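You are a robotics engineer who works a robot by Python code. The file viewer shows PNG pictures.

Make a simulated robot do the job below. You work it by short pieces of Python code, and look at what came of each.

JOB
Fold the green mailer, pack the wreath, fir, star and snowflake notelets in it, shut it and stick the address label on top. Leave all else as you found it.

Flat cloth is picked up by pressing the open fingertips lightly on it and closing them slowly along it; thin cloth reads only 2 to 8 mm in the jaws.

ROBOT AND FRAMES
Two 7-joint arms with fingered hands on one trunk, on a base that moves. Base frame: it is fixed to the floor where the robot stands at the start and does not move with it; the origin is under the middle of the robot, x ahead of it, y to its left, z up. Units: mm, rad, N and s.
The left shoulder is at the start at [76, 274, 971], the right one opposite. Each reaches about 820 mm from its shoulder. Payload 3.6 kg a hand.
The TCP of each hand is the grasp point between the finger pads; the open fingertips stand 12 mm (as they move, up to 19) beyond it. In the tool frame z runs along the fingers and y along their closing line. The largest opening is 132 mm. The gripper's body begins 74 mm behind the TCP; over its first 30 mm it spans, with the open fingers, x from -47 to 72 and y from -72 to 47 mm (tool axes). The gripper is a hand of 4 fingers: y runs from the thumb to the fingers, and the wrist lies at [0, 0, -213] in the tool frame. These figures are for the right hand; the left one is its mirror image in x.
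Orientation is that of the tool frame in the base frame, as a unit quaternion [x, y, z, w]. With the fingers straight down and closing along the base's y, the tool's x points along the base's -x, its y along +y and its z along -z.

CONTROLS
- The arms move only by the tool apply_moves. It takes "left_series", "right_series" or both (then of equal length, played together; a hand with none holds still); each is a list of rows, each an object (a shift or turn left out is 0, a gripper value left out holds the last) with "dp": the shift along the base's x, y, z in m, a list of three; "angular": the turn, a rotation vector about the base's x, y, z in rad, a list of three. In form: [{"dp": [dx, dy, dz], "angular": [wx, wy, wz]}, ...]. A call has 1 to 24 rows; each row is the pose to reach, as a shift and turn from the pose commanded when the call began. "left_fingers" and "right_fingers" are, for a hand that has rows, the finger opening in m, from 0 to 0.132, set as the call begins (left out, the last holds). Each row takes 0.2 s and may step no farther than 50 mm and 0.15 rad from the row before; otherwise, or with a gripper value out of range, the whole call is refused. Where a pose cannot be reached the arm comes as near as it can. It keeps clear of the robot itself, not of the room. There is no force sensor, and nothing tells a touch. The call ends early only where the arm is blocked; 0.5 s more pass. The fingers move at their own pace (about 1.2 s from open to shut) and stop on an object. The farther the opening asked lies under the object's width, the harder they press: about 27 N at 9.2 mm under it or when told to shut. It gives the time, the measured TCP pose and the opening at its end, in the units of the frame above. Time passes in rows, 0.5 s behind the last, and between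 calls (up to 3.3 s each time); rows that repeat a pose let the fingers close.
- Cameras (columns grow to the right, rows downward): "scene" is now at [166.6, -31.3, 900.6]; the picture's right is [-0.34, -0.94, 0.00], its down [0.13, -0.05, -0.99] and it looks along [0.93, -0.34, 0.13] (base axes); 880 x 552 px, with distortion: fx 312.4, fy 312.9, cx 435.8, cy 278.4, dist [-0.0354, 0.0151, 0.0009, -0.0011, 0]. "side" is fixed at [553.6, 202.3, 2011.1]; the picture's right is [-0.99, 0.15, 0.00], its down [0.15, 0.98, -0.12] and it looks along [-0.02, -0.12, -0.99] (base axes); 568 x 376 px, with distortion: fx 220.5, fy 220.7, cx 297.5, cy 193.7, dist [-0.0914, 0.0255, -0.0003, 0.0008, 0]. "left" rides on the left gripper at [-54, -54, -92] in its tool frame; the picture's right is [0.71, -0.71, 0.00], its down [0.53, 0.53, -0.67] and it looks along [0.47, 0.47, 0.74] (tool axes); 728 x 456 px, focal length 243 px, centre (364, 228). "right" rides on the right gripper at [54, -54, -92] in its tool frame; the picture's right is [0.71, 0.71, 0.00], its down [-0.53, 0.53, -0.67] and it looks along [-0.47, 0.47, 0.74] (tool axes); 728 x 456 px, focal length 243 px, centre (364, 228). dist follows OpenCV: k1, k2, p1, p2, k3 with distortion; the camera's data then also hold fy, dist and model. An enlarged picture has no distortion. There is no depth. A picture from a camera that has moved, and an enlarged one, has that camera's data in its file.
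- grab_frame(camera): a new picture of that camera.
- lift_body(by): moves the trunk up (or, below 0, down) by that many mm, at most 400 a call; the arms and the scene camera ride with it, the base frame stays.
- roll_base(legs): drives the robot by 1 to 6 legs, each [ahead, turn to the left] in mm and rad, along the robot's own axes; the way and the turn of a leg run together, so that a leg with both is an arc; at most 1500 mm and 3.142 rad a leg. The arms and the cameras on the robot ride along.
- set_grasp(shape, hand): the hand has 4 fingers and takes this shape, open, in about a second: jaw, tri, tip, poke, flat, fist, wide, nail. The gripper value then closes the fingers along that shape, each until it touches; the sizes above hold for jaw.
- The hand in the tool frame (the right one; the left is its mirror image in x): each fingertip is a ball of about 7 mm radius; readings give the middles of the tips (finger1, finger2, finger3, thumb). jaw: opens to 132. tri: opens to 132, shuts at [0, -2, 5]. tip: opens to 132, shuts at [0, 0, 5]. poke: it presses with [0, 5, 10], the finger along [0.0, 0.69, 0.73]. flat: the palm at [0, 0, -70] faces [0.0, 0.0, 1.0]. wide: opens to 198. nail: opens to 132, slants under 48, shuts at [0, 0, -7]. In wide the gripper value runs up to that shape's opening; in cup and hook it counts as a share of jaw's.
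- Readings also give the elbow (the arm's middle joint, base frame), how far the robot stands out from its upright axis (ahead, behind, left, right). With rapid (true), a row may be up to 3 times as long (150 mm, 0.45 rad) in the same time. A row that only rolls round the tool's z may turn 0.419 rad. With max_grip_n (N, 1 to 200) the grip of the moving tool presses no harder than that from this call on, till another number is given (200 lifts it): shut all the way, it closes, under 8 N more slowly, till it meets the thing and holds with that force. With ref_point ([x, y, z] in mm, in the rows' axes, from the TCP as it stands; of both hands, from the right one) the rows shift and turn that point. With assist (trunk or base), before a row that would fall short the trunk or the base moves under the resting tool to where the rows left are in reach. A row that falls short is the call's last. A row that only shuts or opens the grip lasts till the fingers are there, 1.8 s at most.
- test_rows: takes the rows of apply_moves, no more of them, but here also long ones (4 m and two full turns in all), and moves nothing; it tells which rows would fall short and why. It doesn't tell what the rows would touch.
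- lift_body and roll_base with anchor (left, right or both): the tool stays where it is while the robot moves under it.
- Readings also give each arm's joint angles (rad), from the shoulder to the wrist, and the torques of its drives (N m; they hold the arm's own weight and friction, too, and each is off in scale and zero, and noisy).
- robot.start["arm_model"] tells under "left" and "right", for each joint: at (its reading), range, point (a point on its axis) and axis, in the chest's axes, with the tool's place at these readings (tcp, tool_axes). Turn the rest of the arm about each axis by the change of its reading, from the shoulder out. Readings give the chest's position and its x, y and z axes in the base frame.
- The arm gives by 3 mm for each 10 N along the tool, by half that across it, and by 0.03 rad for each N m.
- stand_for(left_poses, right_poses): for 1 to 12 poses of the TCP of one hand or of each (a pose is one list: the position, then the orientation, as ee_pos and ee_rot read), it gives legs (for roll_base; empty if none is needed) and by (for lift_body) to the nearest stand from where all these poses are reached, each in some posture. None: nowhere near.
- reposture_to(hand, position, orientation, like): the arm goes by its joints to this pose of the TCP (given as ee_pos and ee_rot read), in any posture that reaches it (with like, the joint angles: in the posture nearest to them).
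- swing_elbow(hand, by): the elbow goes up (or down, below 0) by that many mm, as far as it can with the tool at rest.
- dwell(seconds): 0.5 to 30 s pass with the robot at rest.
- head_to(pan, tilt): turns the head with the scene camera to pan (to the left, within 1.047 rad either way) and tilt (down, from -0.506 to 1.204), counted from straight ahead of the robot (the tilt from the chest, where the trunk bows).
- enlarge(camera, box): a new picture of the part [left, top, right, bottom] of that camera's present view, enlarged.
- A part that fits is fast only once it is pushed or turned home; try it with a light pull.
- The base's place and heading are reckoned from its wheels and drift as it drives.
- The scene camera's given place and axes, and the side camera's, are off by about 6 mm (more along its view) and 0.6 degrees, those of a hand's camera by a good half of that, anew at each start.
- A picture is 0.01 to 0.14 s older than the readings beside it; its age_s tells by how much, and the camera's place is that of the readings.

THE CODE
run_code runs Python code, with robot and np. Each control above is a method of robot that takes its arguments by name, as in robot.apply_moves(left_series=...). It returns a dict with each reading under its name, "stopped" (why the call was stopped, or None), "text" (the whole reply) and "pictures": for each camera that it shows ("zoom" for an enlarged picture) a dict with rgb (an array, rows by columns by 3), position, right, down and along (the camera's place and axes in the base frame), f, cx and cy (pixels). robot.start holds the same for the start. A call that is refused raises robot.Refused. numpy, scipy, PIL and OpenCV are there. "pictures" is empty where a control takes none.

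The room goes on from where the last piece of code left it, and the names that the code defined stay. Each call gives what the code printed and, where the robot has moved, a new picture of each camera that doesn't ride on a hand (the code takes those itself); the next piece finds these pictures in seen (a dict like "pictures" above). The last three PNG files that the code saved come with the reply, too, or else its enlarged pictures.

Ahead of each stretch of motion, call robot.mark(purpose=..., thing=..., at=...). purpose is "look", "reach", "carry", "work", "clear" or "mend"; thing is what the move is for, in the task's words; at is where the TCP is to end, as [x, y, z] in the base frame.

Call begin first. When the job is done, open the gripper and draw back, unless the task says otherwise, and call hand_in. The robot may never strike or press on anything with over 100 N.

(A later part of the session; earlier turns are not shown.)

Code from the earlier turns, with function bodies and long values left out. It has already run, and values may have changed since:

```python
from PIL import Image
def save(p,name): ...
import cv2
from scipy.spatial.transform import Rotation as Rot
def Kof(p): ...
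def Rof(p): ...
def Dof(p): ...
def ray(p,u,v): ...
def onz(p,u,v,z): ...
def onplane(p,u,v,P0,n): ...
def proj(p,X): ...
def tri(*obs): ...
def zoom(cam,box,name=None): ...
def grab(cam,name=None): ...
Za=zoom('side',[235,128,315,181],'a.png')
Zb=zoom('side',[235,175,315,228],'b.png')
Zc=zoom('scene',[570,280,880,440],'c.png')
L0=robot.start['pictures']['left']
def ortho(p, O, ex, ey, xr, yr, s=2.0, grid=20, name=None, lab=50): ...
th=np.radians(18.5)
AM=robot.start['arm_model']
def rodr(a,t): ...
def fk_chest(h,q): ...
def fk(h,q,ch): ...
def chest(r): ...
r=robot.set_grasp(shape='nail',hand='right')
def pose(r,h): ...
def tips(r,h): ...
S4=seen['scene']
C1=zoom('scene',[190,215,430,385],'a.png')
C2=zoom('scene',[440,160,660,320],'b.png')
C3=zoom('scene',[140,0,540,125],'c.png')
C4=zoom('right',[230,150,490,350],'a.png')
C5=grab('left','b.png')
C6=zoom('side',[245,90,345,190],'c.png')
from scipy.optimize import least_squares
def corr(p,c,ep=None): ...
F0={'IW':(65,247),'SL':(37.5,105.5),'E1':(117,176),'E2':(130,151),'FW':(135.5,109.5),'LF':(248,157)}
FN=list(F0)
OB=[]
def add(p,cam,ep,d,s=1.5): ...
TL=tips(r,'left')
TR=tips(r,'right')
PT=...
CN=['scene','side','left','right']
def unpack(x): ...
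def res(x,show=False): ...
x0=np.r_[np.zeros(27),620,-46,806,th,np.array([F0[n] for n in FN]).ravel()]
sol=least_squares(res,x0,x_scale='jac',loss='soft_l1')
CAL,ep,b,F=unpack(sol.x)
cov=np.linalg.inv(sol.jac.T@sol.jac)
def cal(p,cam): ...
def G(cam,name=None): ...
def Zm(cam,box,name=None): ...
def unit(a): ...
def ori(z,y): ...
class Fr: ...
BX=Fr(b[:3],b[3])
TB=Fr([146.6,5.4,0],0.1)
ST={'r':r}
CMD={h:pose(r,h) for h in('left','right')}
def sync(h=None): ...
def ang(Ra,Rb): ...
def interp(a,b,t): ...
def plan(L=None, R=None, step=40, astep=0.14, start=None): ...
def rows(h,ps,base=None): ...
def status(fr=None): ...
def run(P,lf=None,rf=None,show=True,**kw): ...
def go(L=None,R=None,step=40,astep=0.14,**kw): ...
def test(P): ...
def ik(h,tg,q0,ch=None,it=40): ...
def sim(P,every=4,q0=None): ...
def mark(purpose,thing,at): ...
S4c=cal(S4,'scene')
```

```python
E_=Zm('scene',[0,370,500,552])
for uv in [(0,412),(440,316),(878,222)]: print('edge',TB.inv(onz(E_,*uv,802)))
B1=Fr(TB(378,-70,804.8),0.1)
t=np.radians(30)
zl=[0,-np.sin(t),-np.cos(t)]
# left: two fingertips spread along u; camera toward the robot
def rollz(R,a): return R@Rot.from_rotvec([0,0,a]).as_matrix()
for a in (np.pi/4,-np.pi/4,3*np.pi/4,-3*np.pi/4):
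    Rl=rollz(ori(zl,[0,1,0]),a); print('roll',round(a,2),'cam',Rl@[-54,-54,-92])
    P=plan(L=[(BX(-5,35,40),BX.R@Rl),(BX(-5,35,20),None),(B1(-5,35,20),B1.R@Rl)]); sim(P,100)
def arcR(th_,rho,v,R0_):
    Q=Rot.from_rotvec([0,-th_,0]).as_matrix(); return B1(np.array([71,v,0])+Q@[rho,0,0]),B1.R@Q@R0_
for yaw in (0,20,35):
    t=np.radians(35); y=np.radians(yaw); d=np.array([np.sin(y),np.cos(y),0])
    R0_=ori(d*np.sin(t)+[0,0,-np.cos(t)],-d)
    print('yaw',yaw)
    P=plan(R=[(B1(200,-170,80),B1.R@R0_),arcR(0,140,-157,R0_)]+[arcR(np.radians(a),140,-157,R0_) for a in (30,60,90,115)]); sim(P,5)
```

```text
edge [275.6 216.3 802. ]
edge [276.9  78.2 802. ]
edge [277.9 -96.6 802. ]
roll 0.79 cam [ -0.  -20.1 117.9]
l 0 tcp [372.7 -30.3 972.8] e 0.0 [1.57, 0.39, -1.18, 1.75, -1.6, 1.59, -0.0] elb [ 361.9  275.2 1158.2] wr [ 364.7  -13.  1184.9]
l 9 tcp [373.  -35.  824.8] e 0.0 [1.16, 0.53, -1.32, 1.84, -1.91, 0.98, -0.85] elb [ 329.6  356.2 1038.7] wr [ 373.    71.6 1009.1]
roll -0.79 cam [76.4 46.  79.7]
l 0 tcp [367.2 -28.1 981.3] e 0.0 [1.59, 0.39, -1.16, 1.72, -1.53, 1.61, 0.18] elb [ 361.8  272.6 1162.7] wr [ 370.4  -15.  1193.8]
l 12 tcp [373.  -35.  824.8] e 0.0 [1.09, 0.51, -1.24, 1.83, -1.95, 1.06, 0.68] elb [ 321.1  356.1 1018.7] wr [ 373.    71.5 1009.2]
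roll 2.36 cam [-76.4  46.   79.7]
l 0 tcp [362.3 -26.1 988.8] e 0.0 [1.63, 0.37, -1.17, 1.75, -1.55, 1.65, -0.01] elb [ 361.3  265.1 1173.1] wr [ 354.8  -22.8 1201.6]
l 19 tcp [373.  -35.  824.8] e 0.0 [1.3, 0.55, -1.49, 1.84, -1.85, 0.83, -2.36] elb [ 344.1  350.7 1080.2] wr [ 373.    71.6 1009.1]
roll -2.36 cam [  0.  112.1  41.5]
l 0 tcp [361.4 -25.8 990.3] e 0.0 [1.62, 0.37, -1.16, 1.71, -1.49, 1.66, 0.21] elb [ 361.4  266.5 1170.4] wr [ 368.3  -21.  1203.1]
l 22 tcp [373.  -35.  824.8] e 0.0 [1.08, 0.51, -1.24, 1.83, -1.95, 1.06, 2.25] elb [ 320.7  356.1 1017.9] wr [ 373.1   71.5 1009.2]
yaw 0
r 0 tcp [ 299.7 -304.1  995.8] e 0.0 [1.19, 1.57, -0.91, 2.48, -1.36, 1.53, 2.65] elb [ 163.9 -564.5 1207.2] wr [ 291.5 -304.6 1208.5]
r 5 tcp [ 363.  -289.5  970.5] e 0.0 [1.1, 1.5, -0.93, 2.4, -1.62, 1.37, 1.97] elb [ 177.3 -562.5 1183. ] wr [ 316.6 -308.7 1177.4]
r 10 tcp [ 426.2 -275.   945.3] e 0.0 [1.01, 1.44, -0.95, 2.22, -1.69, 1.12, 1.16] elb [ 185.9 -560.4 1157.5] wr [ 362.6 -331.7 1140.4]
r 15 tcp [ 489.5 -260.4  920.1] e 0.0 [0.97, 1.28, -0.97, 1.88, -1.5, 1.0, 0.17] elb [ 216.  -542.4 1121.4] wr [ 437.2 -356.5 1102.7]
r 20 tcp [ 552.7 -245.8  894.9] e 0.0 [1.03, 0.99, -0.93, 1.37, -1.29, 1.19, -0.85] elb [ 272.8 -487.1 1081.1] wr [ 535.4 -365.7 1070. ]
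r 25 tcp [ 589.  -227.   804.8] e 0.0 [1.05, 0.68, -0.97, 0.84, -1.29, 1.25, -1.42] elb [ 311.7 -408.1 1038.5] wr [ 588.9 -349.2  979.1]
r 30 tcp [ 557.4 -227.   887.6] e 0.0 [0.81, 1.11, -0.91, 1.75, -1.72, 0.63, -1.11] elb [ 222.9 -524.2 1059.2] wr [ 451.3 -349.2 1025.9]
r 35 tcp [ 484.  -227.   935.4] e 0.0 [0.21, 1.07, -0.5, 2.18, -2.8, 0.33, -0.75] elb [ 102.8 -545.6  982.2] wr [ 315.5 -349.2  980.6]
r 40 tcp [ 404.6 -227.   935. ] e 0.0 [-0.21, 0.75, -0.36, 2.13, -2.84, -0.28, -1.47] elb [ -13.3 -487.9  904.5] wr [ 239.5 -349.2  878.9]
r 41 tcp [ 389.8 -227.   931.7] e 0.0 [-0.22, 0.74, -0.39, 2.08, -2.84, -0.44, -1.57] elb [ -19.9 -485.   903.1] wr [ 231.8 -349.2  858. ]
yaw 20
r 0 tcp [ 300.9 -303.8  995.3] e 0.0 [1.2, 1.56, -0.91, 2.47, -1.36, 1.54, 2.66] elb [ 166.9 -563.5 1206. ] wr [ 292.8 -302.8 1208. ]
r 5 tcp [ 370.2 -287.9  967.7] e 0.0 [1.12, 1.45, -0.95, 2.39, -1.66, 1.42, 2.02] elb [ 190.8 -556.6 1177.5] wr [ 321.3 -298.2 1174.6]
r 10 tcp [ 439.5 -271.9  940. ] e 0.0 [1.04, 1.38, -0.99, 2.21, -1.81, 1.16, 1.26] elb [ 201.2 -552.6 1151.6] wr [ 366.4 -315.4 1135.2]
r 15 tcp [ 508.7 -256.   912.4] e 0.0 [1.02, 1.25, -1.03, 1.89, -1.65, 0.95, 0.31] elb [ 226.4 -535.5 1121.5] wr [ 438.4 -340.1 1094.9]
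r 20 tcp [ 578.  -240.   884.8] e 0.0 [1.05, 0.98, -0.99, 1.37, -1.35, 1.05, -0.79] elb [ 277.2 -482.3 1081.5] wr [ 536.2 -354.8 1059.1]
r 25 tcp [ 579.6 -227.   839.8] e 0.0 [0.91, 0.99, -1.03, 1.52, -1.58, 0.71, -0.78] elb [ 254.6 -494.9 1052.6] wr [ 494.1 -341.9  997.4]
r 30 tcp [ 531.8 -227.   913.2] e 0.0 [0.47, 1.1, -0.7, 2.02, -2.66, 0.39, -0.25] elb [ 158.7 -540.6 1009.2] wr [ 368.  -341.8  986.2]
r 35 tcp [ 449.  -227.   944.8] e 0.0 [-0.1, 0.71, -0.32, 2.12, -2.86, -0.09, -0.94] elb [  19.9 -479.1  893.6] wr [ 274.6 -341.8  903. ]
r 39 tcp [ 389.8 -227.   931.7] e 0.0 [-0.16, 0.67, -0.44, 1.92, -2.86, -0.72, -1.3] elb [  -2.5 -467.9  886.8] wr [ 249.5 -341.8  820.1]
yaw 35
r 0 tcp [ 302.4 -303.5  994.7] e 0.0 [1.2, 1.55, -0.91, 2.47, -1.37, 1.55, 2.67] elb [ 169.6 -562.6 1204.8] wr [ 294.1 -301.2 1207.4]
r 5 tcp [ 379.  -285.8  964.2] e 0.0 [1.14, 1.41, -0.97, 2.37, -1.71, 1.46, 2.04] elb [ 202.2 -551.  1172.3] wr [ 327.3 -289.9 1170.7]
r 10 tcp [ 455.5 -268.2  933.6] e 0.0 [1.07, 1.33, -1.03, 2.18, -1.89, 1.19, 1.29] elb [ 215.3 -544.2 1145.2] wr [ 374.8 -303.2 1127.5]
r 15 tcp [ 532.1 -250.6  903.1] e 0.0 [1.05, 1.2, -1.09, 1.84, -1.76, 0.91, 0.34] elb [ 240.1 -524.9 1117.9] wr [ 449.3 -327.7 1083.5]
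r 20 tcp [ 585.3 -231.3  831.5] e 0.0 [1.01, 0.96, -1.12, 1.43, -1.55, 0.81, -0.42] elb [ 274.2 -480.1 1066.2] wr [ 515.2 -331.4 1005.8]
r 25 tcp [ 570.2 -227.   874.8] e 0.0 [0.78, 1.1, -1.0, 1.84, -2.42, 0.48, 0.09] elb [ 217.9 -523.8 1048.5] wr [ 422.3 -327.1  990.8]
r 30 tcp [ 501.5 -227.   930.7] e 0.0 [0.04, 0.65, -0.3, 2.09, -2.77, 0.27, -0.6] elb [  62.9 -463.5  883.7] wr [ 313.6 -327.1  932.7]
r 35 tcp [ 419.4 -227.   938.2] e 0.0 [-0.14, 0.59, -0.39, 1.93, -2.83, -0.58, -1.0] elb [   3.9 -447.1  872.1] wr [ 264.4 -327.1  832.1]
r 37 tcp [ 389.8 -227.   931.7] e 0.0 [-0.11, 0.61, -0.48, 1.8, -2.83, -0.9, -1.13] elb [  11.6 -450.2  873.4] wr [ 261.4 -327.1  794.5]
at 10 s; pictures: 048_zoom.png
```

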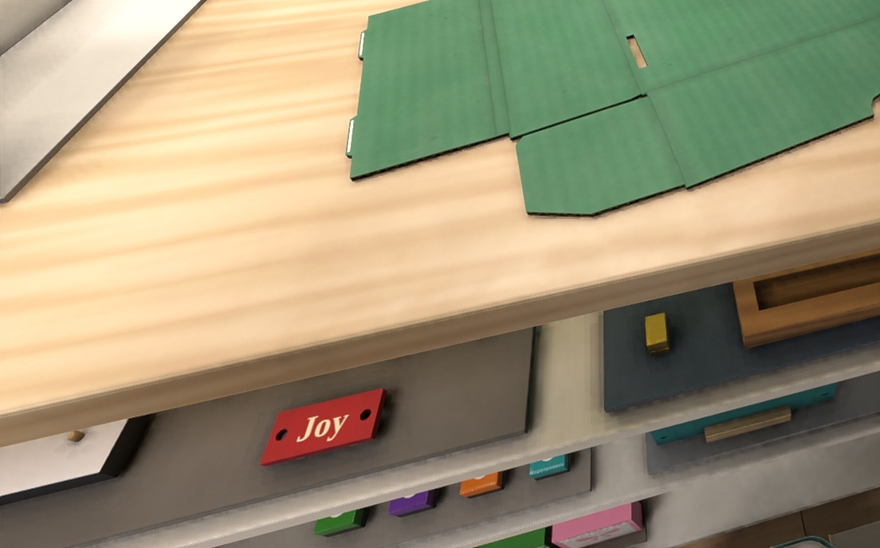

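```python
def tilt(az,t): # tool z when the wrist leans toward azimuth az (deg, box frame) by t deg
    az=np.radians(az);t=np.radians(t); return np.array([-np.cos(az)*np.sin(t),-np.sin(az)*np.sin(t),-np.cos(t)])
def hdir(az): az=np.radians(az); return np.array([np.cos(az),np.sin(az),0.])
Rl=rollz(ori(tilt(150,27),hdir(150)),np.pi/4)   # box frame
tp=np.array([[-49,0,5],[0,49,5],[49,0,5],[0,-49,5.]])@Rl.T
low=tp[np.argsort(tp[:,2])[:2]].mean(0); print(tp,low,'cam',Rl@[-54,-54,-92])
def holdL(fr,gap,c=(-30,45)): return fr(np.array([c[0],c[1],7+gap])-low),fr.R@Rl
Rr=ori(tilt(250,30),hdir(250))
hov=(B1(150,-185,75),B1.R@Rr)
P=plan(L=[holdL(BX,50),holdL(BX,4)],R=[interp(CMD['right'],hov,0.85),hov],step=[40,14],astep=0.145)
sim(P,6); test(P)
P2=plan(L=[holdL(BX,0),holdL(B1,0)]); sim(P2,100)
```

```text
[[ 46.   13.4  11.3]
 [ -7.4  44.3 -20.2]
 [-42.1 -15.7 -20.2]
 [ 11.4 -46.6  11.3]] [-24.8  14.3 -20.2] cam [ 22.8 -13.1 116.6]
l 0 tcp [362.  -26.3 991.6] e 0.2 [1.63, 0.38, -1.17, 1.74, -1.53, 1.65, 0.14] elb [ 361.2  265.2 1174.8] wr [ 357.2  -22.7 1204.5]
l 6 tcp [397.4 -41.7 950.5] e 0.2 [1.58, 0.36, -1.25, 1.74, -1.76, 1.52, 0.31] elb [ 361.7  265.9 1153.8] wr [ 360.3  -23.5 1159.4]
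l 12 tcp [432.9 -57.2 909.4] e 0.0 [1.52, 0.32, -1.34, 1.69, -2.01, 1.42, 0.5] elb [ 360.1  258.1 1128.6] wr [ 362.4  -30.6 1108.5]
l 18 tcp [456.5 -67.6 859. ] e 0.2 [1.44, 0.25, -1.43, 1.61, -2.22, 1.33, 0.64] elb [ 354.7  246.5 1096. ] wr [ 364.   -38.9 1048.7]
l 20 tcp [456.5 -67.6 836. ] e 0.2 [1.41, 0.23, -1.46, 1.58, -2.26, 1.3, 0.65] elb [ 351.8  244.6 1083. ] wr [ 364.   -38.9 1025.7]
r 0 tcp [ 299.1 -304.4  994.8] e 0.0 [1.19, 1.56, -0.91, 2.48, -1.36, 1.54, 2.65] elb [ 165.5 -564.  1206.3] wr [ 291.8 -303.5 1207.5]
r 6 tcp [ 371.4 -288.8  958.4] e 0.0 [1.09, 1.46, -0.95, 2.39, -1.68, 1.37, 1.82] elb [ 185.7 -559.5 1174.4] wr [ 321.8 -304.1 1164.9]
r 12 tcp [ 443.7 -273.2  922.1] e 0.0 [1.0, 1.38, -1.01, 2.15, -1.75, 1.08, 0.81] elb [ 197.9 -554.4 1144.3] wr [ 378.8 -330.  1116.8]
r 18 tcp [ 509.9 -258.9  888.9] e 0.0 [1.0, 1.19, -1.03, 1.75, -1.5, 1.0, -0.32] elb [ 235.3 -527.1 1106.7] wr [ 463.9 -352.3 1074.6]
r 20 tcp [ 528.  -255.   879.8] e 0.0 [1.01, 1.11, -1.02, 1.61, -1.43, 1.04, -0.64] elb [ 250.4 -512.4 1094.6] wr [ 491.6 -355.1 1064.1]
every row is in reach
left fingertips at the last pose, as now bent (base frame): [[664.0, 25.0, 856.0], [574.0, 44.0, 809.0], [553.0, -58.0, 809.0], [643.0, -76.0, 856.0]]
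right fingertips at the last pose, as now bent (base frame): [[789.0, -223.0, 889.0], [682.0, -253.0, 841.0], [603.0, -176.0, 889.0], [713.0, -132.0, 913.0]]
l 0 tcp [376.2 -32.5 965.1] e 0.0 [1.59, 0.37, -1.22, 1.74, -1.64, 1.59, 0.21] elb [ 361.7  266.6 1161.2] wr [ 358.7  -22.4 1177.1]
l 7 tcp [372.8 -39.3 832. ] e 0.0 [1.37, 0.35, -1.53, 1.96, -2.35, 1.33, 0.69] elb [ 352.7  285.4 1079.7] wr [ 289.1    9.1 1021.7]
at 10 s; pictures: scene, side
```

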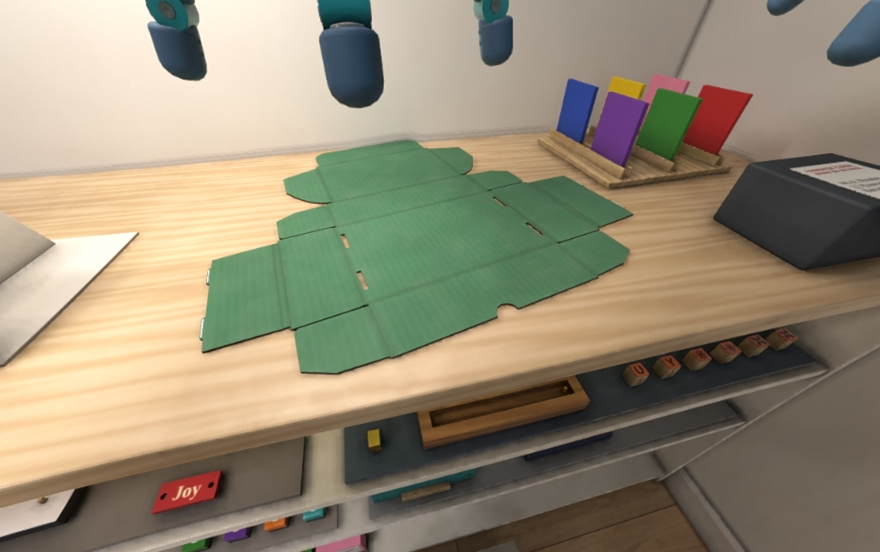

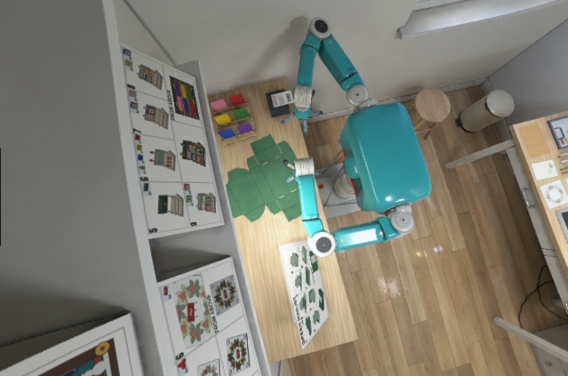

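```python
mark('reach','green mailer',P['left'][-1][0])
r=run(P,lf=84,rf=44)
print(r['left_fingertips'],r['right_fingertips']); print(BX.inv(tips(r,'left')))
RA=r
S=G('scene'); T=tips(r,'right'); uv=proj(S,T); print(uv)
c=uv[[1,3]].mean(0); Zm('scene',[c[0]-70,c[1]-60,c[0]+70,c[1]+30],'a.png')
G('right','b.png'); G('left','c.png');
```

```text
L tcp [-5.  31.3 31.6] err [0.3 0.6 0.4] aerr 0.005 w 83.6 q [1.42, 0.24, -1.46, 1.59, -2.25, 1.31, 0.65] elb [ 351.8  245.6 1084.1]
   tau [11.66, 4.53, 4.95, -1.59, -0.36, 0.01, 0.24]
R tcp [  24.  -167.3   75. ] err [1.  0.6 0. ] aerr 0.005 w 42.1 q [1.0, 1.12, -1.01, 1.62, -1.42, 1.05, -0.64] elb [ 251.1 -512.7 1092.7]
   tau [16.0, 7.09, 7.52, 0.42, 0.26, -0.14, -0.09]
t 14.9 chest [156.0, 5.1, 1135.1] stopped None
[[-48.0, 0.4, 5.4], [0.2, 47.8, 4.7], [47.9, 0.5, 5.0], [0.6, -48.3, 4.5]] [[91.8, 0.5, -5.7], [0.0, 27.6, -7.4], [-92.3, -0.1, -6.4], [0.6, -29.1, -6.9]]
[[ 40.2  44.8  42.1]
 [-12.6  74.6  12.2]
 [-46.2  16.4  11.6]
 [  5.6 -14.7  42.7]]
[[547.2 116.9]
 [574.7 148.2]
 [572.  165.8]
 [539.5 122.6]]
at 15 s; pictures: scene, side, a.png, b.png, c.png
```

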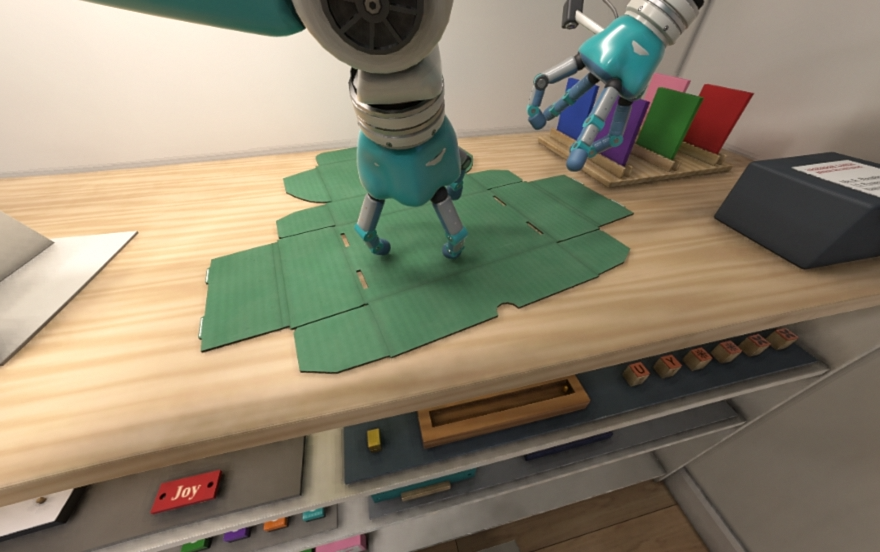

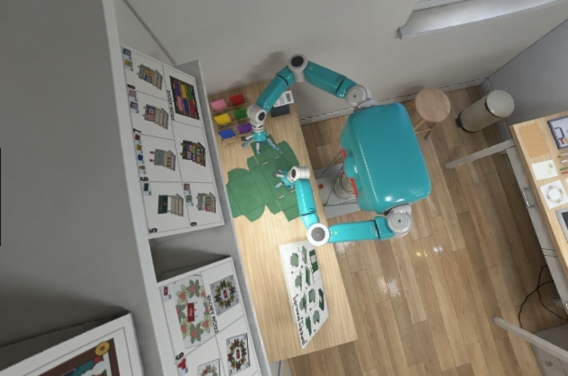

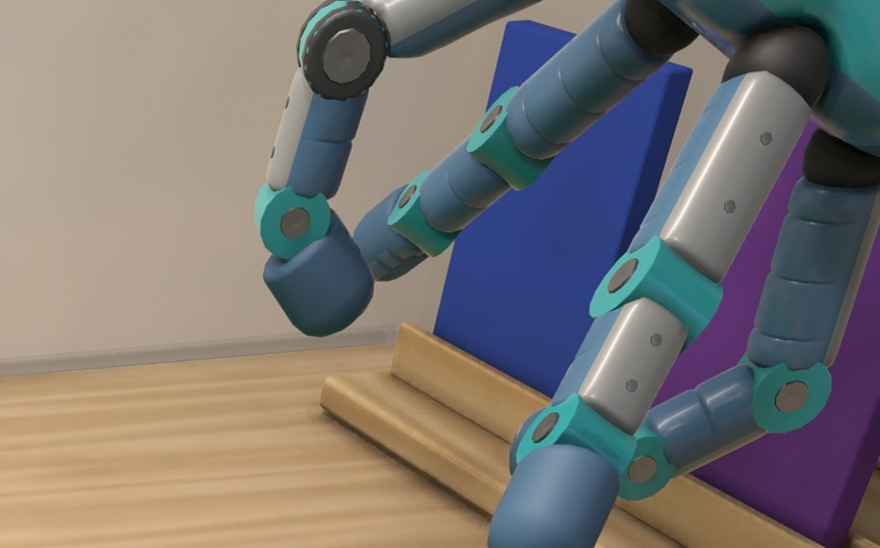

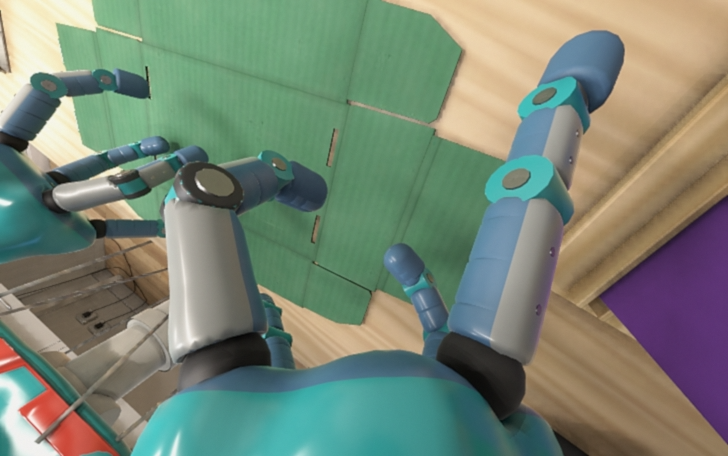

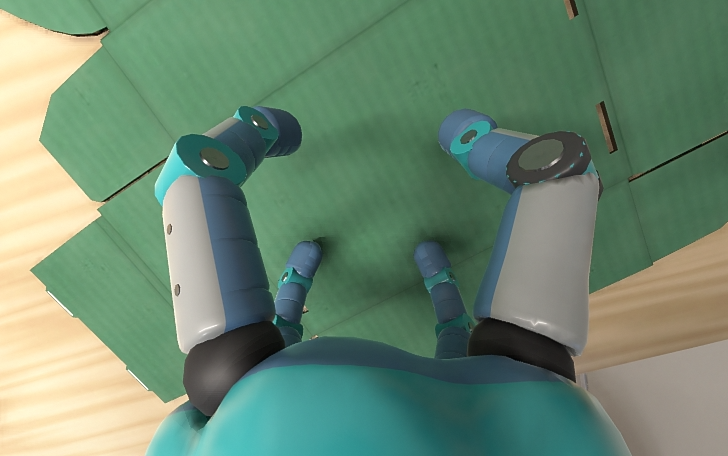

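```python
Zq=Zm('scene',[c[0]-70,c[1]-60,c[0]+70,c[1]+30])
pR,RR=pose(r,'right')
def intool(p,uv,xo): return (onplane(p,*uv,pR+RR@[xo,0,0],RR[:,0])-pR)@RR
for n,uv,xo in [('thPIP',(345,52),-9),('thDIP',(295,221),-8),('f2PIP',(792,396),-9),('f2DIP',(641,469),-8),('thtip',(335,335),0),('thback',(264,262),0),('thpad',(372,285),0),('thback2',(295,325),0)]: print(n,intool(Zq,uv,xo))
print(proj(Zq,tips(r,'right')))
Zh=Zm('right',[250,130,450,320],'a.png')
print(proj(Zh,tips(r,'right')))
Zm('scene',[350,215,480,275],'b.png');
```

```text
thPIP [ -9.  -58.  -40.8]
thDIP [ -8.  -46.4 -14.4]
f2PIP [ -9.   57.8 -41.4]
f2DIP [ -8.   45.  -15.7]
thtip [  0.  -23.2  -1.3]
thback [  0.  -44.6  -4.4]
thpad [ -0.  -23.5 -12.4]
thback2 [  0.  -31.3   1.5]
[[377.9 258.6]
 [540.3 443.9]
 [523.3 549.1]
 [331.4 293.3]]
[[ 906.1 -159.9]
 [ 486.7  292.6]
 [ 163.7  402. ]
 [ 285.5  136.6]]
at 15 s; pictures: a.png, b.png
```

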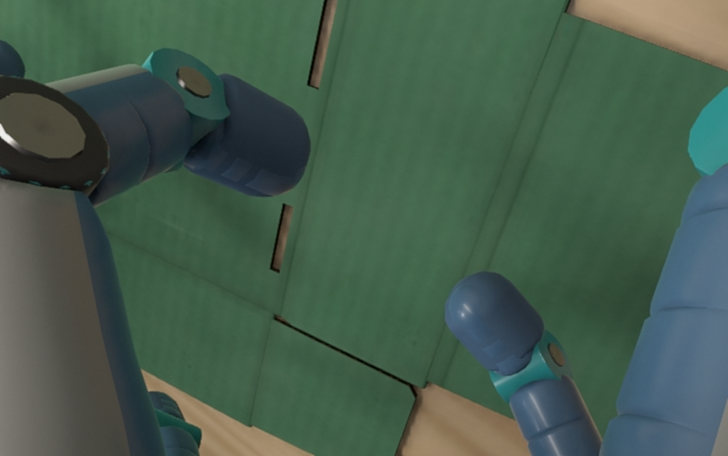

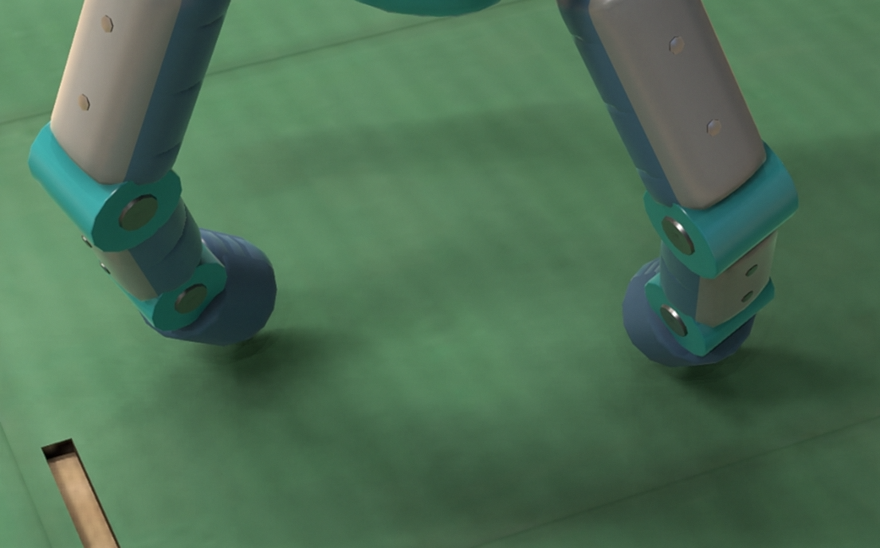

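```python
def force(h,r0,r1):
    q=r1[h+'_joint angles']; p,R,pts,ax=fk(h,q,chest(r1)); J=np.cross(ax,p-pts)/1000
    dt=np.array(r1[h+'_joint torques'])-np.array(r0[h+'_joint torques']); w=np.array([1,1,1,1,2.5,2.5,2.5])
    return -np.linalg.lstsq(J*w[:,None],dt*w,rcond=None)[0]@BX.R   # force on the hand, box axes
mark('reach','green mailer',holdL(BX,-3)[0])
r=go(L=[holdL(BX,-3)],step=3.6)
print('F',force('left',RA,r),r['left_fingertips']); print(BX.inv(tips(r,'left')))
Zm('scene',[350,215,480,275],'b.png');
```

```text
L tcp [-6.  31.  25.9] err [-0.8  0.3  1.7] aerr 0.003 w 83.0 q [1.4, 0.23, -1.46, 1.58, -2.26, 1.31, 0.66] elb [ 351.7  242.8 1079.1]
   tau [10.03, 3.46, 3.84, -1.78, 0.09, 0.05, 0.18]
R tcp [  23.8 -167.4   75.1] err [0.9 0.5 0.1] aerr 0.005 w 42.1 q [1.0, 1.12, -1.01, 1.62, -1.42, 1.05, -0.64] elb [ 251.1 -512.7 1092.7]
   tau [15.4, 7.01, 7.48, 0.17, 0.21, -0.15, -0.14]
t 15.8 chest [155.8, 5.1, 1135.1] stopped None
F [0.8 0.3 3.8] [[-48.0, 0.4, 5.4], [0.2, 47.8, 4.7], [47.9, 0.5, 5.0], [0.6, -48.3, 5.4]]
[[ 39.2  44.5  36.4]
 [-13.6  74.3   6.4]
 [-47.2  16.1   5.8]
 [  4.9 -15.2  36.3]]
at 16 s; pictures: scene, side, b.png
```

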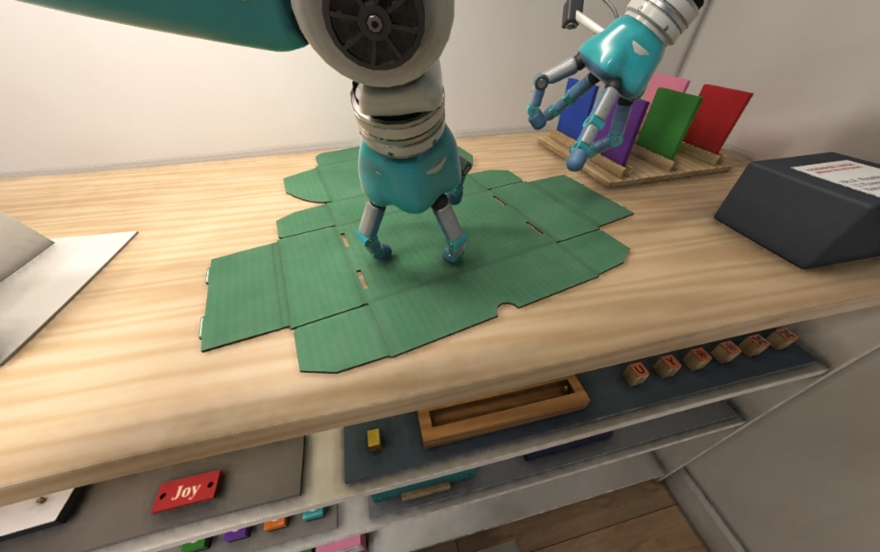

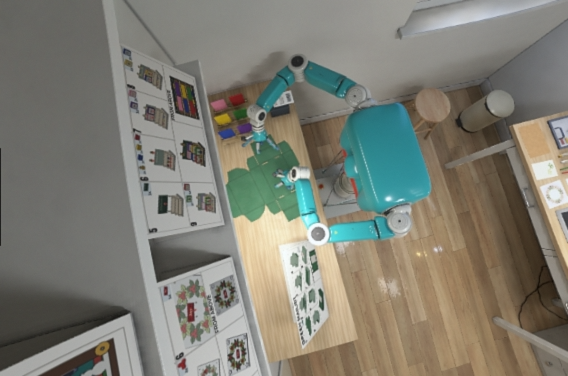

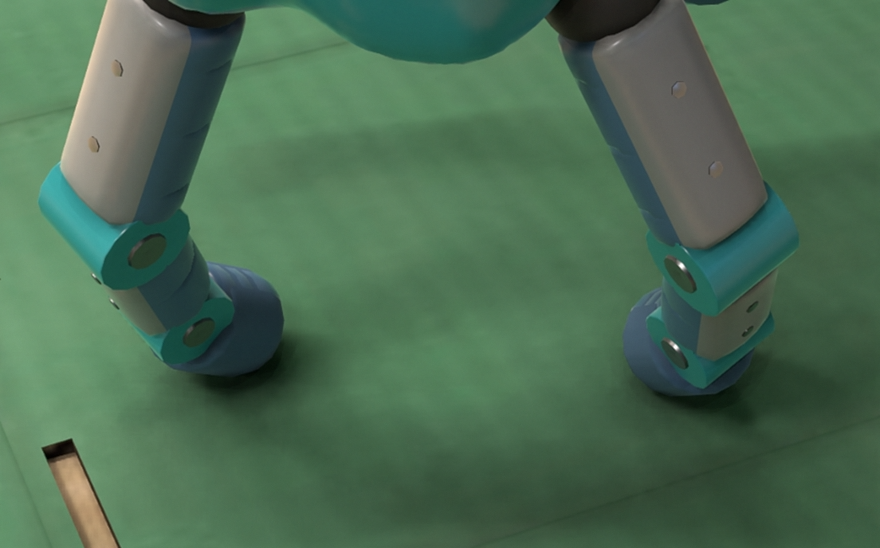

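```python
BX=Fr([BX.O[0],BX.O[1],804],BX.th); B1=Fr(TB(378,-70,804),0.1)
mark('carry','green mailer',holdL(B1,-3.5)[0])
r=go(L=[holdL(BX,-3.5),holdL(B1,-3.5)],step=12)
print('F',force('left',RA,r))
# flat blank outline for overlays
def outline_flat():
    h=[(-136,0),(-136,110),(-133,110),(-131,151.6),(-118,176.7),(-75,176.7),(-73,111),(-72,178),(-68,178),(-65,247.4),(65,247.4),(68,178),(72,178),(73,111),(75,176.7),(118,176.7),(131,151.6),(133,110),(136,110),(139,102),(147,120),(165,137),(197,157),(248,157),(266,103),(275,103),(275,97),(330,97),(335,0)]
    return np.array([(u,v,0) for u,v in h]+[(u,-v,0) for u,v in h[::-1]],float)
def overlay(p,lines,name,col=(255,0,0),pts=None,scale=1):
    im=np.ascontiguousarray(p['rgb']).copy()
    if scale!=1: im=cv2.resize(im,None,fx=scale,fy=scale,interpolation=cv2.INTER_CUBIC)
    for Ln in lines:
        Ln=np.array(Ln); D=np.vstack([np.linspace(Ln[i],Ln[i+1],8) for i in range(len(Ln)-1)]); uv=proj(p,D)
        for a,b_ in zip(uv[:-1],uv[1:]):
            if abs(a).max()<3000 and abs(b_).max()<3000: cv2.line(im,tuple(np.round(((a+.5)*scale-.5)*16).astype(int)),tuple(np.round(((b_+.5)*scale-.5)*16).astype(int)),col,1,cv2.LINE_AA,4)
    if pts is not None:
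        for a in proj(p,np.array(pts)):
            if abs(a).max()<3000: cv2.circle(im,tuple(np.round((a+.5)*scale-.5).astype(int)),3,(255,255,0),1)
    Image.fromarray(im).save(name)
S=G('scene'); ortho(S,B1.O,B1.R[:,1],B1.R[:,0],(270,-270),(370,-170),s=2,grid=10,lab=50,name='a.png')
Zs=Zm('side',[230,125,335,232]); overlay(Zs,[B1(outline_flat())],'b.png',scale=2)
```

```text
L tcp [-79.6  76.8  27.1] err [ 1.  -0.   3.4] aerr 0.002 w 85.2 q [1.37, 0.36, -1.52, 1.97, -2.35, 1.34, 0.69] elb [ 349.8  285.3 1079.7]
   tau [8.5, 2.63, 2.56, -1.15, 0.34, -0.09, 0.17]
R tcp [  23.9 -167.4   75.9] err [0.9 0.6 0.1] aerr 0.005 w 42.1 q [1.0, 1.12, -1.01, 1.62, -1.42, 1.05, -0.64] elb [ 251.1 -512.7 1092.7]
   tau [15.57, 6.8, 7.65, 0.37, 0.23, -0.17, -0.15]
t 18.1 chest [155.8, 5.0, 1135.1] stopped None
F [2.1 0.9 7.5]
at 18 s; pictures: scene, side, a.png, b.png
```

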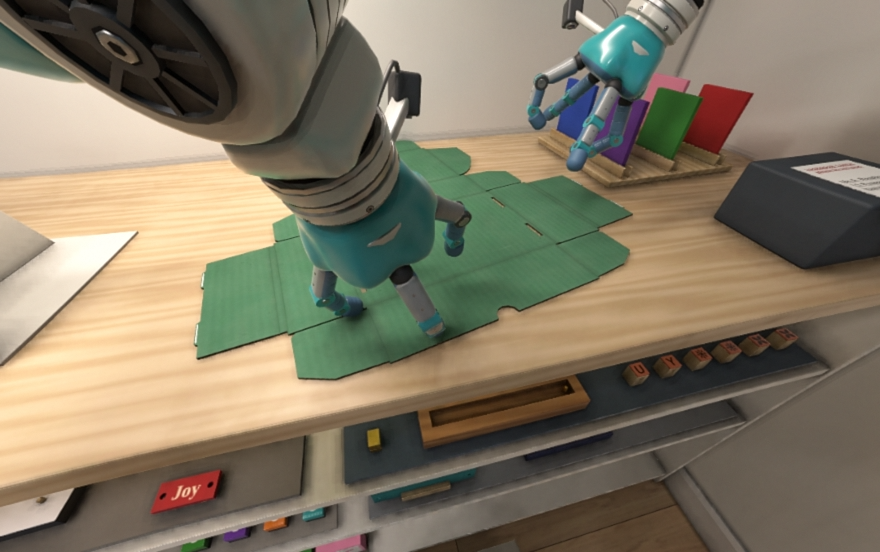

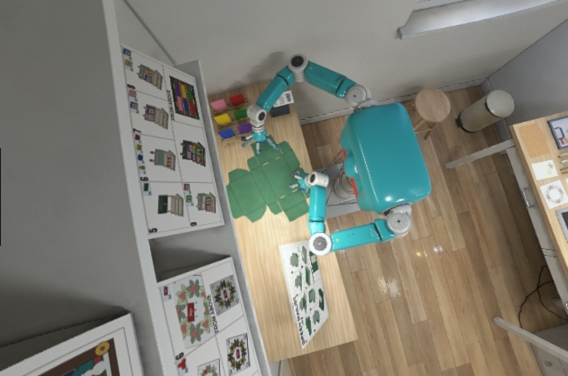

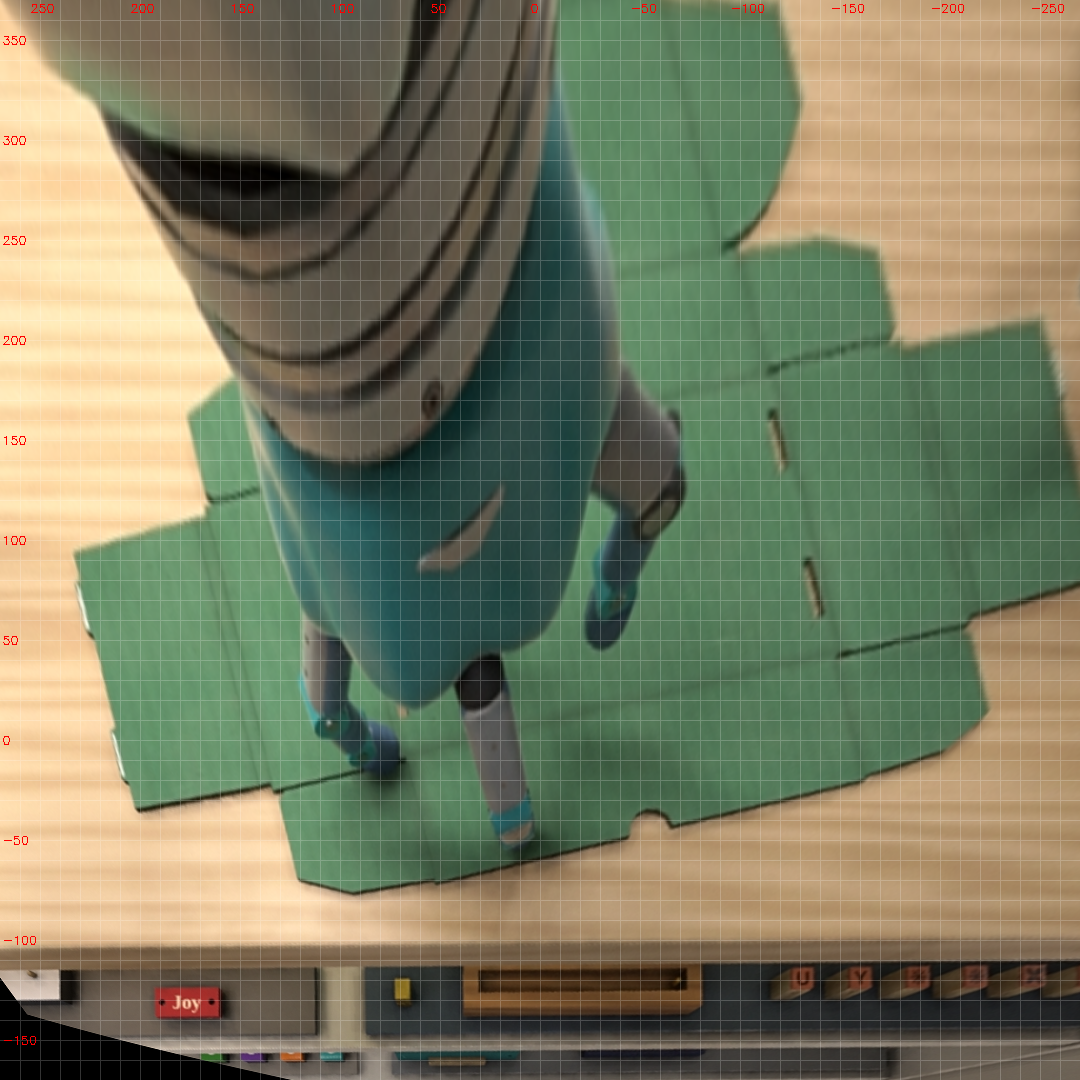

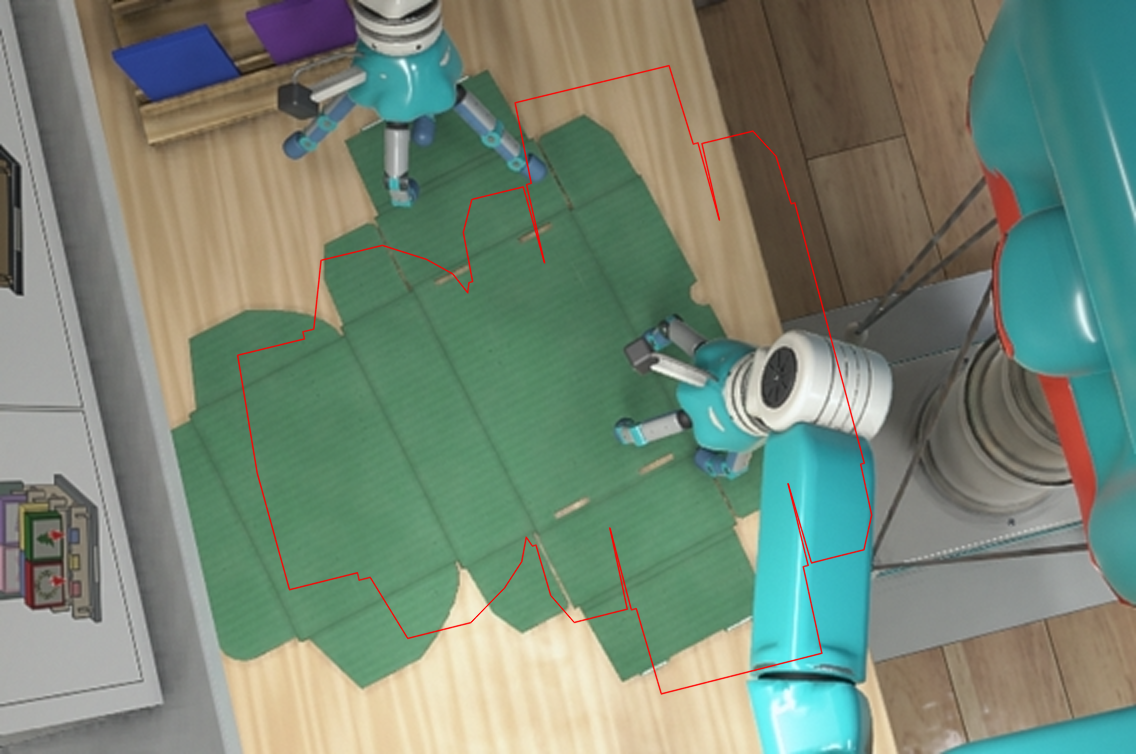

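```python
B0=Fr(b[:3],b[3])
c1=cal(C1,'scene');c2=cal(C2,'scene');c3=cal(C3,'scene')
for n,p,uv in [('side crease f',c1,(621,287)),('side crease b',c1,(521,43)),('strip1 f',c1,(381,358)),('strip1 b',c1,(340,92)),('strip2 f',c1,(357,364)),('strip2 b',c1,(323,96)),('outer f',c1,(383,367)),('outer b',c1,(339,85)),('ear crease',c1,(636,293)),('ear crease top',c1,(700,452)),('front crease',c1,(876,206)),('tab',c1,(84,398)),('tab',c1,(91,334)),('ear bottom',c1,(405,366)),('slot',c1,(593,183)),('slot',c1,(607,180)),('slot',c1,(632,237)),('back crease',c1,(700,3)),('lid crease',c3,(424,452)),('lid crease',c3,(706,392)),('tuck crease',c3,(392,374)),('tuck crease',c3,(628,333)),('tuck end',c3,(500,329)),('flap root',c3,(388,377))]:
    print(n,B0.inv(onz(p,*uv,b[2])))
Ca=Zm('scene',[440,160,660,320],'a.png'); Cb=Zm('scene',[180,215,420,395],'b.png')
```

```text
side crease f [-71.5 113.1   0. ]
side crease b [ 70.8 112.9   0. ]
strip1 f [-69.2 178.7   0. ]
strip1 b [ 66.7 178.7   0. ]
strip2 f [-68.5 184.8   0. ]
strip2 b [ 66.8 184.5   0. ]
outer f [-72.6 178.6   0. ]
outer b [ 71.6 178.7   0. ]
ear crease [-75.7 109.9   0. ]
ear crease top [-134.3  110.7    0. ]
front crease [-72.1  31.4   0. ]
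tab [-49.8 250.2   0. ]
tab [-25.6 250.5   0. ]
ear bottom [-74.8 173.2   0. ]
slot [-22.7 108.8   0. ]
slot [-23.2 104.3   0. ]
slot [-52.7 104.5   0. ]
back crease [68.9 41.1  0. ]
lid crease [136.1 102.9   0. ]
lid crease [ 136.4 -101.8    0. ]
tuck crease [272.6 100.6   0. ]
tuck crease [272.6 -99.4   0. ]
tuck end [331.9  -2.1   0. ]
flap root [268.1 104.3   0. ]
at 18 s; pictures: a.png, b.png
```

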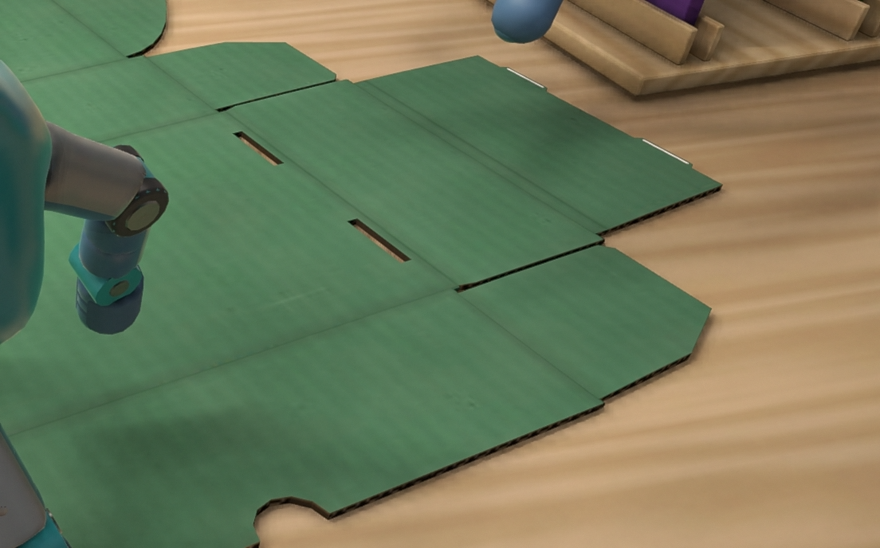

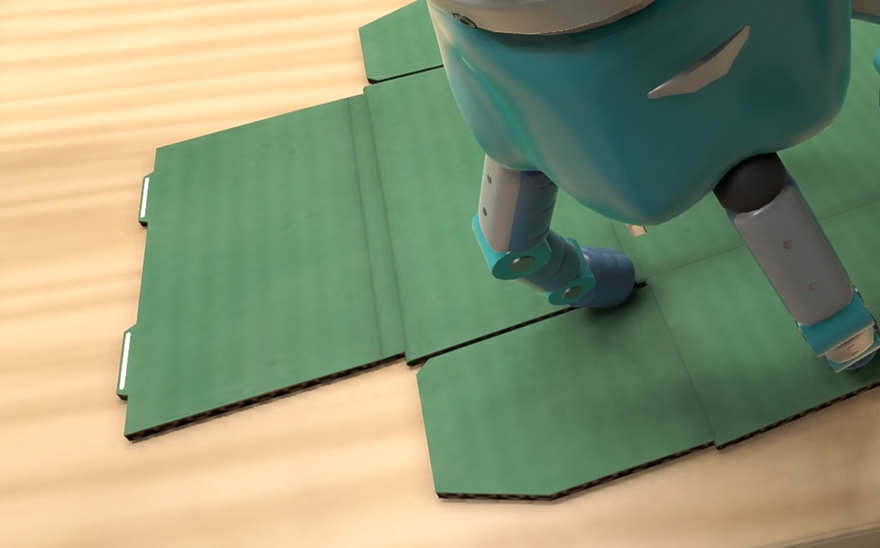

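```python
def mir(P): return [(u,-v) for u,v in P]
earF=[(-74.5,110),(-134,110),(-131.2,151.6),(-117.9,176.7),(-78,176.7),(-74.5,173)]
earB=[(-u,v) for u,v in earF]
PAN={'base':(None,None,None,[(-71.3,-113),(-71.3,113),(71.3,113),(71.3,-113)]),
 'F':('base',(-71.3,0),(0,1),[(-71.3,-110),(-71.3,110),(-136,110),(-136,10),(-126,5),(-126,-5),(-136,-10),(-136,-110)]),
 'B':('base',(71.3,0),(0,-1),[(71.3,-110),(71.3,110),(136.3,110),(136.3,-110)]),
 'lid':('B',(136.3,0),(0,-1),[(136.3,-102),(136.3,102),(273,102),(273,-102)]),
 'tuck':('lid',(273,0),(0,-1),[(273,-96),(273,96),(318,96),(328,91),(333,81),(333,-81),(328,-91),(318,-96)])}
for s,sg in(('L',1),('R',-1)):
    m=(lambda P:P) if sg>0 else mir
    PAN['eF'+s]=('F',(0,110*sg),(sg,0),m(earF)); PAN['eB'+s]=('B',(0,110*sg),(sg,0),m(earB))
    PAN['d'+s]=('lid',(0,102*sg),(sg,0),m([(139,102),(147,120),(165,137),(197,157),(248,157),(267,102)]))
    PAN['o'+s]=('base',(0,113*sg),(sg,0),m([(-72,113),(-72,178.7),(72,178.7),(72,113)]))
    PAN['s'+s]=('o'+s,(0,178.7*sg),(sg,0),m([(-68,178.7),(-68,184.7),(68,184.7),(68,178.7)]))
    PAN['i'+s]=('s'+s,(0,184.7*sg),(sg,0),m([(-68,184.7),(-65,247.4),(-51,247.4),(-50,250.4),(-25,250.4),(-24,247.4),(24,247.4),(25,250.4),(50,250.4),(51,247.4),(65,247.4),(68,184.7)]))
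HW=-1.5
def xf(n,A):
    par,p,d,_=PAN[n]
    if par is None: return np.eye(3),np.zeros(3)
    R,t=xf(par,A); Q=rodr([d[0],d[1],0],np.radians(A.get(n,0))); p=np.array([p[0],p[1],HW])
    return R@Q,R@(p-Q@p)+t
def pt(n,A,u,v,w=0): R,t=xf(n,A); return R@np.array([u,v,w],float)+t
def polys(A,w=0):
    o={}
    for n in PAN:
        R,t=xf(n,A); P=np.array([(u,v,w) for u,v in PAN[n][3]+PAN[n][3][:1]],float); o[n]=P@R.T+t
    return o
def show(p,A,name,fr=None,scale=1,only=None,hands=True):
    fr=fr or BX; r=ST['r']
    overlay(p,[fr(P) for n,P in polys(A).items() if not only or n in only],name,scale=scale,pts=np.vstack([tips(r,'left'),tips(r,'right')]) if hands else None)
def fitbox(obs,A,free=(),pose_free=True,z=None):
    # obs: (pic,(u,v px),panel,(u,v,w flat))
    def f(x):
        fr=Fr([x[0],x[1],BX.O[2] if z is None else z],x[2]) if pose_free else BX; a=dict(A); a.update(zip(free,x[3:]))
        o=[(proj(p,fr(pt(n,a,*X)))-uv)*np.linalg.norm(p['position']-BX.O)/p['f'] for p,uv,n,X in obs]
        return np.r_[np.ravel(o),(x[:3]-x0)*[0.01,0.01,1],(x[3:]-[A.get(k,0) for k in free])*0.003]
    x0=np.array([BX.O[0],BX.O[1],BX.th]); s=least_squares(f,np.r_[x0,[A.get(k,0) for k in free]]); x=s.x
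    a=dict(A); a.update({k:round(float(v),1) for k,v in zip(free,x[3:])}); fr=Fr([x[0],x[1],BX.O[2] if z is None else z],x[2]) if pose_free else BX
    print('res',s.fun[:2*len(obs)],'shift',BX.inv(fr.O),'dth %.2f deg'%np.degrees(fr.th-BX.th),{k:a[k] for k in free}); return fr,a
A={}
obs=[(Ca,(722,186),'iR',(-65,-247.4,0)),(Ca,(478,56),'iR',(65,-247.4,0)),(Ca,(711,309),'eFR',(-117.9,-176.7,0)),(Ca,(604,403),'F',(-136,-110,0)),(Cb,(124,434),'iL',(-65,247.4,0)),(Cb,(157,148),'iL',(65,247.4,0)),(Cb,(437,492),'eFL',(-117.9,176.7,0)),(Cb,(717,444),'F',(-136,110,0))]
fitbox(obs,A,z=804.8); BX,A=fitbox(obs,A)
# hand model: spheres (centre,radius) in the right tool frame
def finger(tip_r,tip_z,slant):
    T=np.array([tip_r,tip_z]); D=T-19*np.array([-np.sin(slant),np.cos(slant)]); B=np.array([35.,-87.]); L1,L2=52.,28.5
    d=np.linalg.norm(D-B); e=(D-B)/d; a=min(L1,(L1**2-L2**2+d*d)/(2*d)); hgt=np.sqrt(max(L1**2-a*a,0)); Pp=B+e*a+np.array([e[1],-e[0]])*hgt
    return np.vstack([np.linspace(B,Pp,6)[:-1],np.linspace(Pp,D,4)[:-1],np.linspace(D,T,4)]),np.r_[[10]*5,[9]*3,[8,8,8,7.5]]
def handmodel(h,shape='jaw',w=0):
    rr=w/2+7; S_=[]
    if shape=='jaw': fs=[(rr,5,0)]*4
    elif shape=='tip': fs=[(96,-9,-0.66),(rr,5,0),(96,-9,-0.66),(rr,5,0)]
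    elif shape=='nail': fs=[(92,-6,-0.6),(rr,-7,1.13),(92,-6,-0.6),(rr,-7,1.13)]
    for (dx,dy),f in zip([(1,0),(0,1),(-1,0),(0,-1)],fs):
        P,rad=finger(*f); S_+=[(dx*a,dy*a,z,q) for (a,z),q in zip(P,rad)]
    S_+=[(0,0,-110,40),(0,0,-135,38),(0,0,-165,36),(0,0,-213,55),(60,-60,-98,20),(45,-45,-125,14)]+[(30*a,30*b_,-95,17) for a,b_ in[(1,0),(0,1),(-1,0),(0,-1)]]
    S_=np.array(S_,float)
    if h=='left': S_[:,0]*=-1
    return S_
def spheres(h,ps,shape,w):
    M=handmodel(h,shape,w); return ps[0]+M[:,:3]@ps[1].T,M[:,3]
def sphname(i): return (['f1','f2','f3','th'][i//12]+str(i%12)) if i<48 else ['body','body2','neck','wrist','cam','camarm','b','b','b','b'][i-48]
from matplotlib.path import Path as MP
```

```text
res [-0.2 -0.4  0.3  0.  -0.1  0.1  0.1  0.   0.1 -0.2 -0.2  0.2 -0.4 -0.4  0.5  0.4] shift [-3.5  3.6  0.8] dth 0.62 deg {}
res [-0.6  0.2  0.1  0.5 -0.7  0.7 -0.5  0.6  0.8 -0.2  0.4  0.5 -0.2 -0.3  0.3  0.6] shift [-3.1  3.5  0. ] dth 0.58 deg {}
Traceback (most recent call last):
  File "code29", line 63, in <module>
    from matplotlib.path import Path as MP
ModuleNotFoundError: No module named 'matplotlib'
at 18 s; pictures: none, as the robot has not moved
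```

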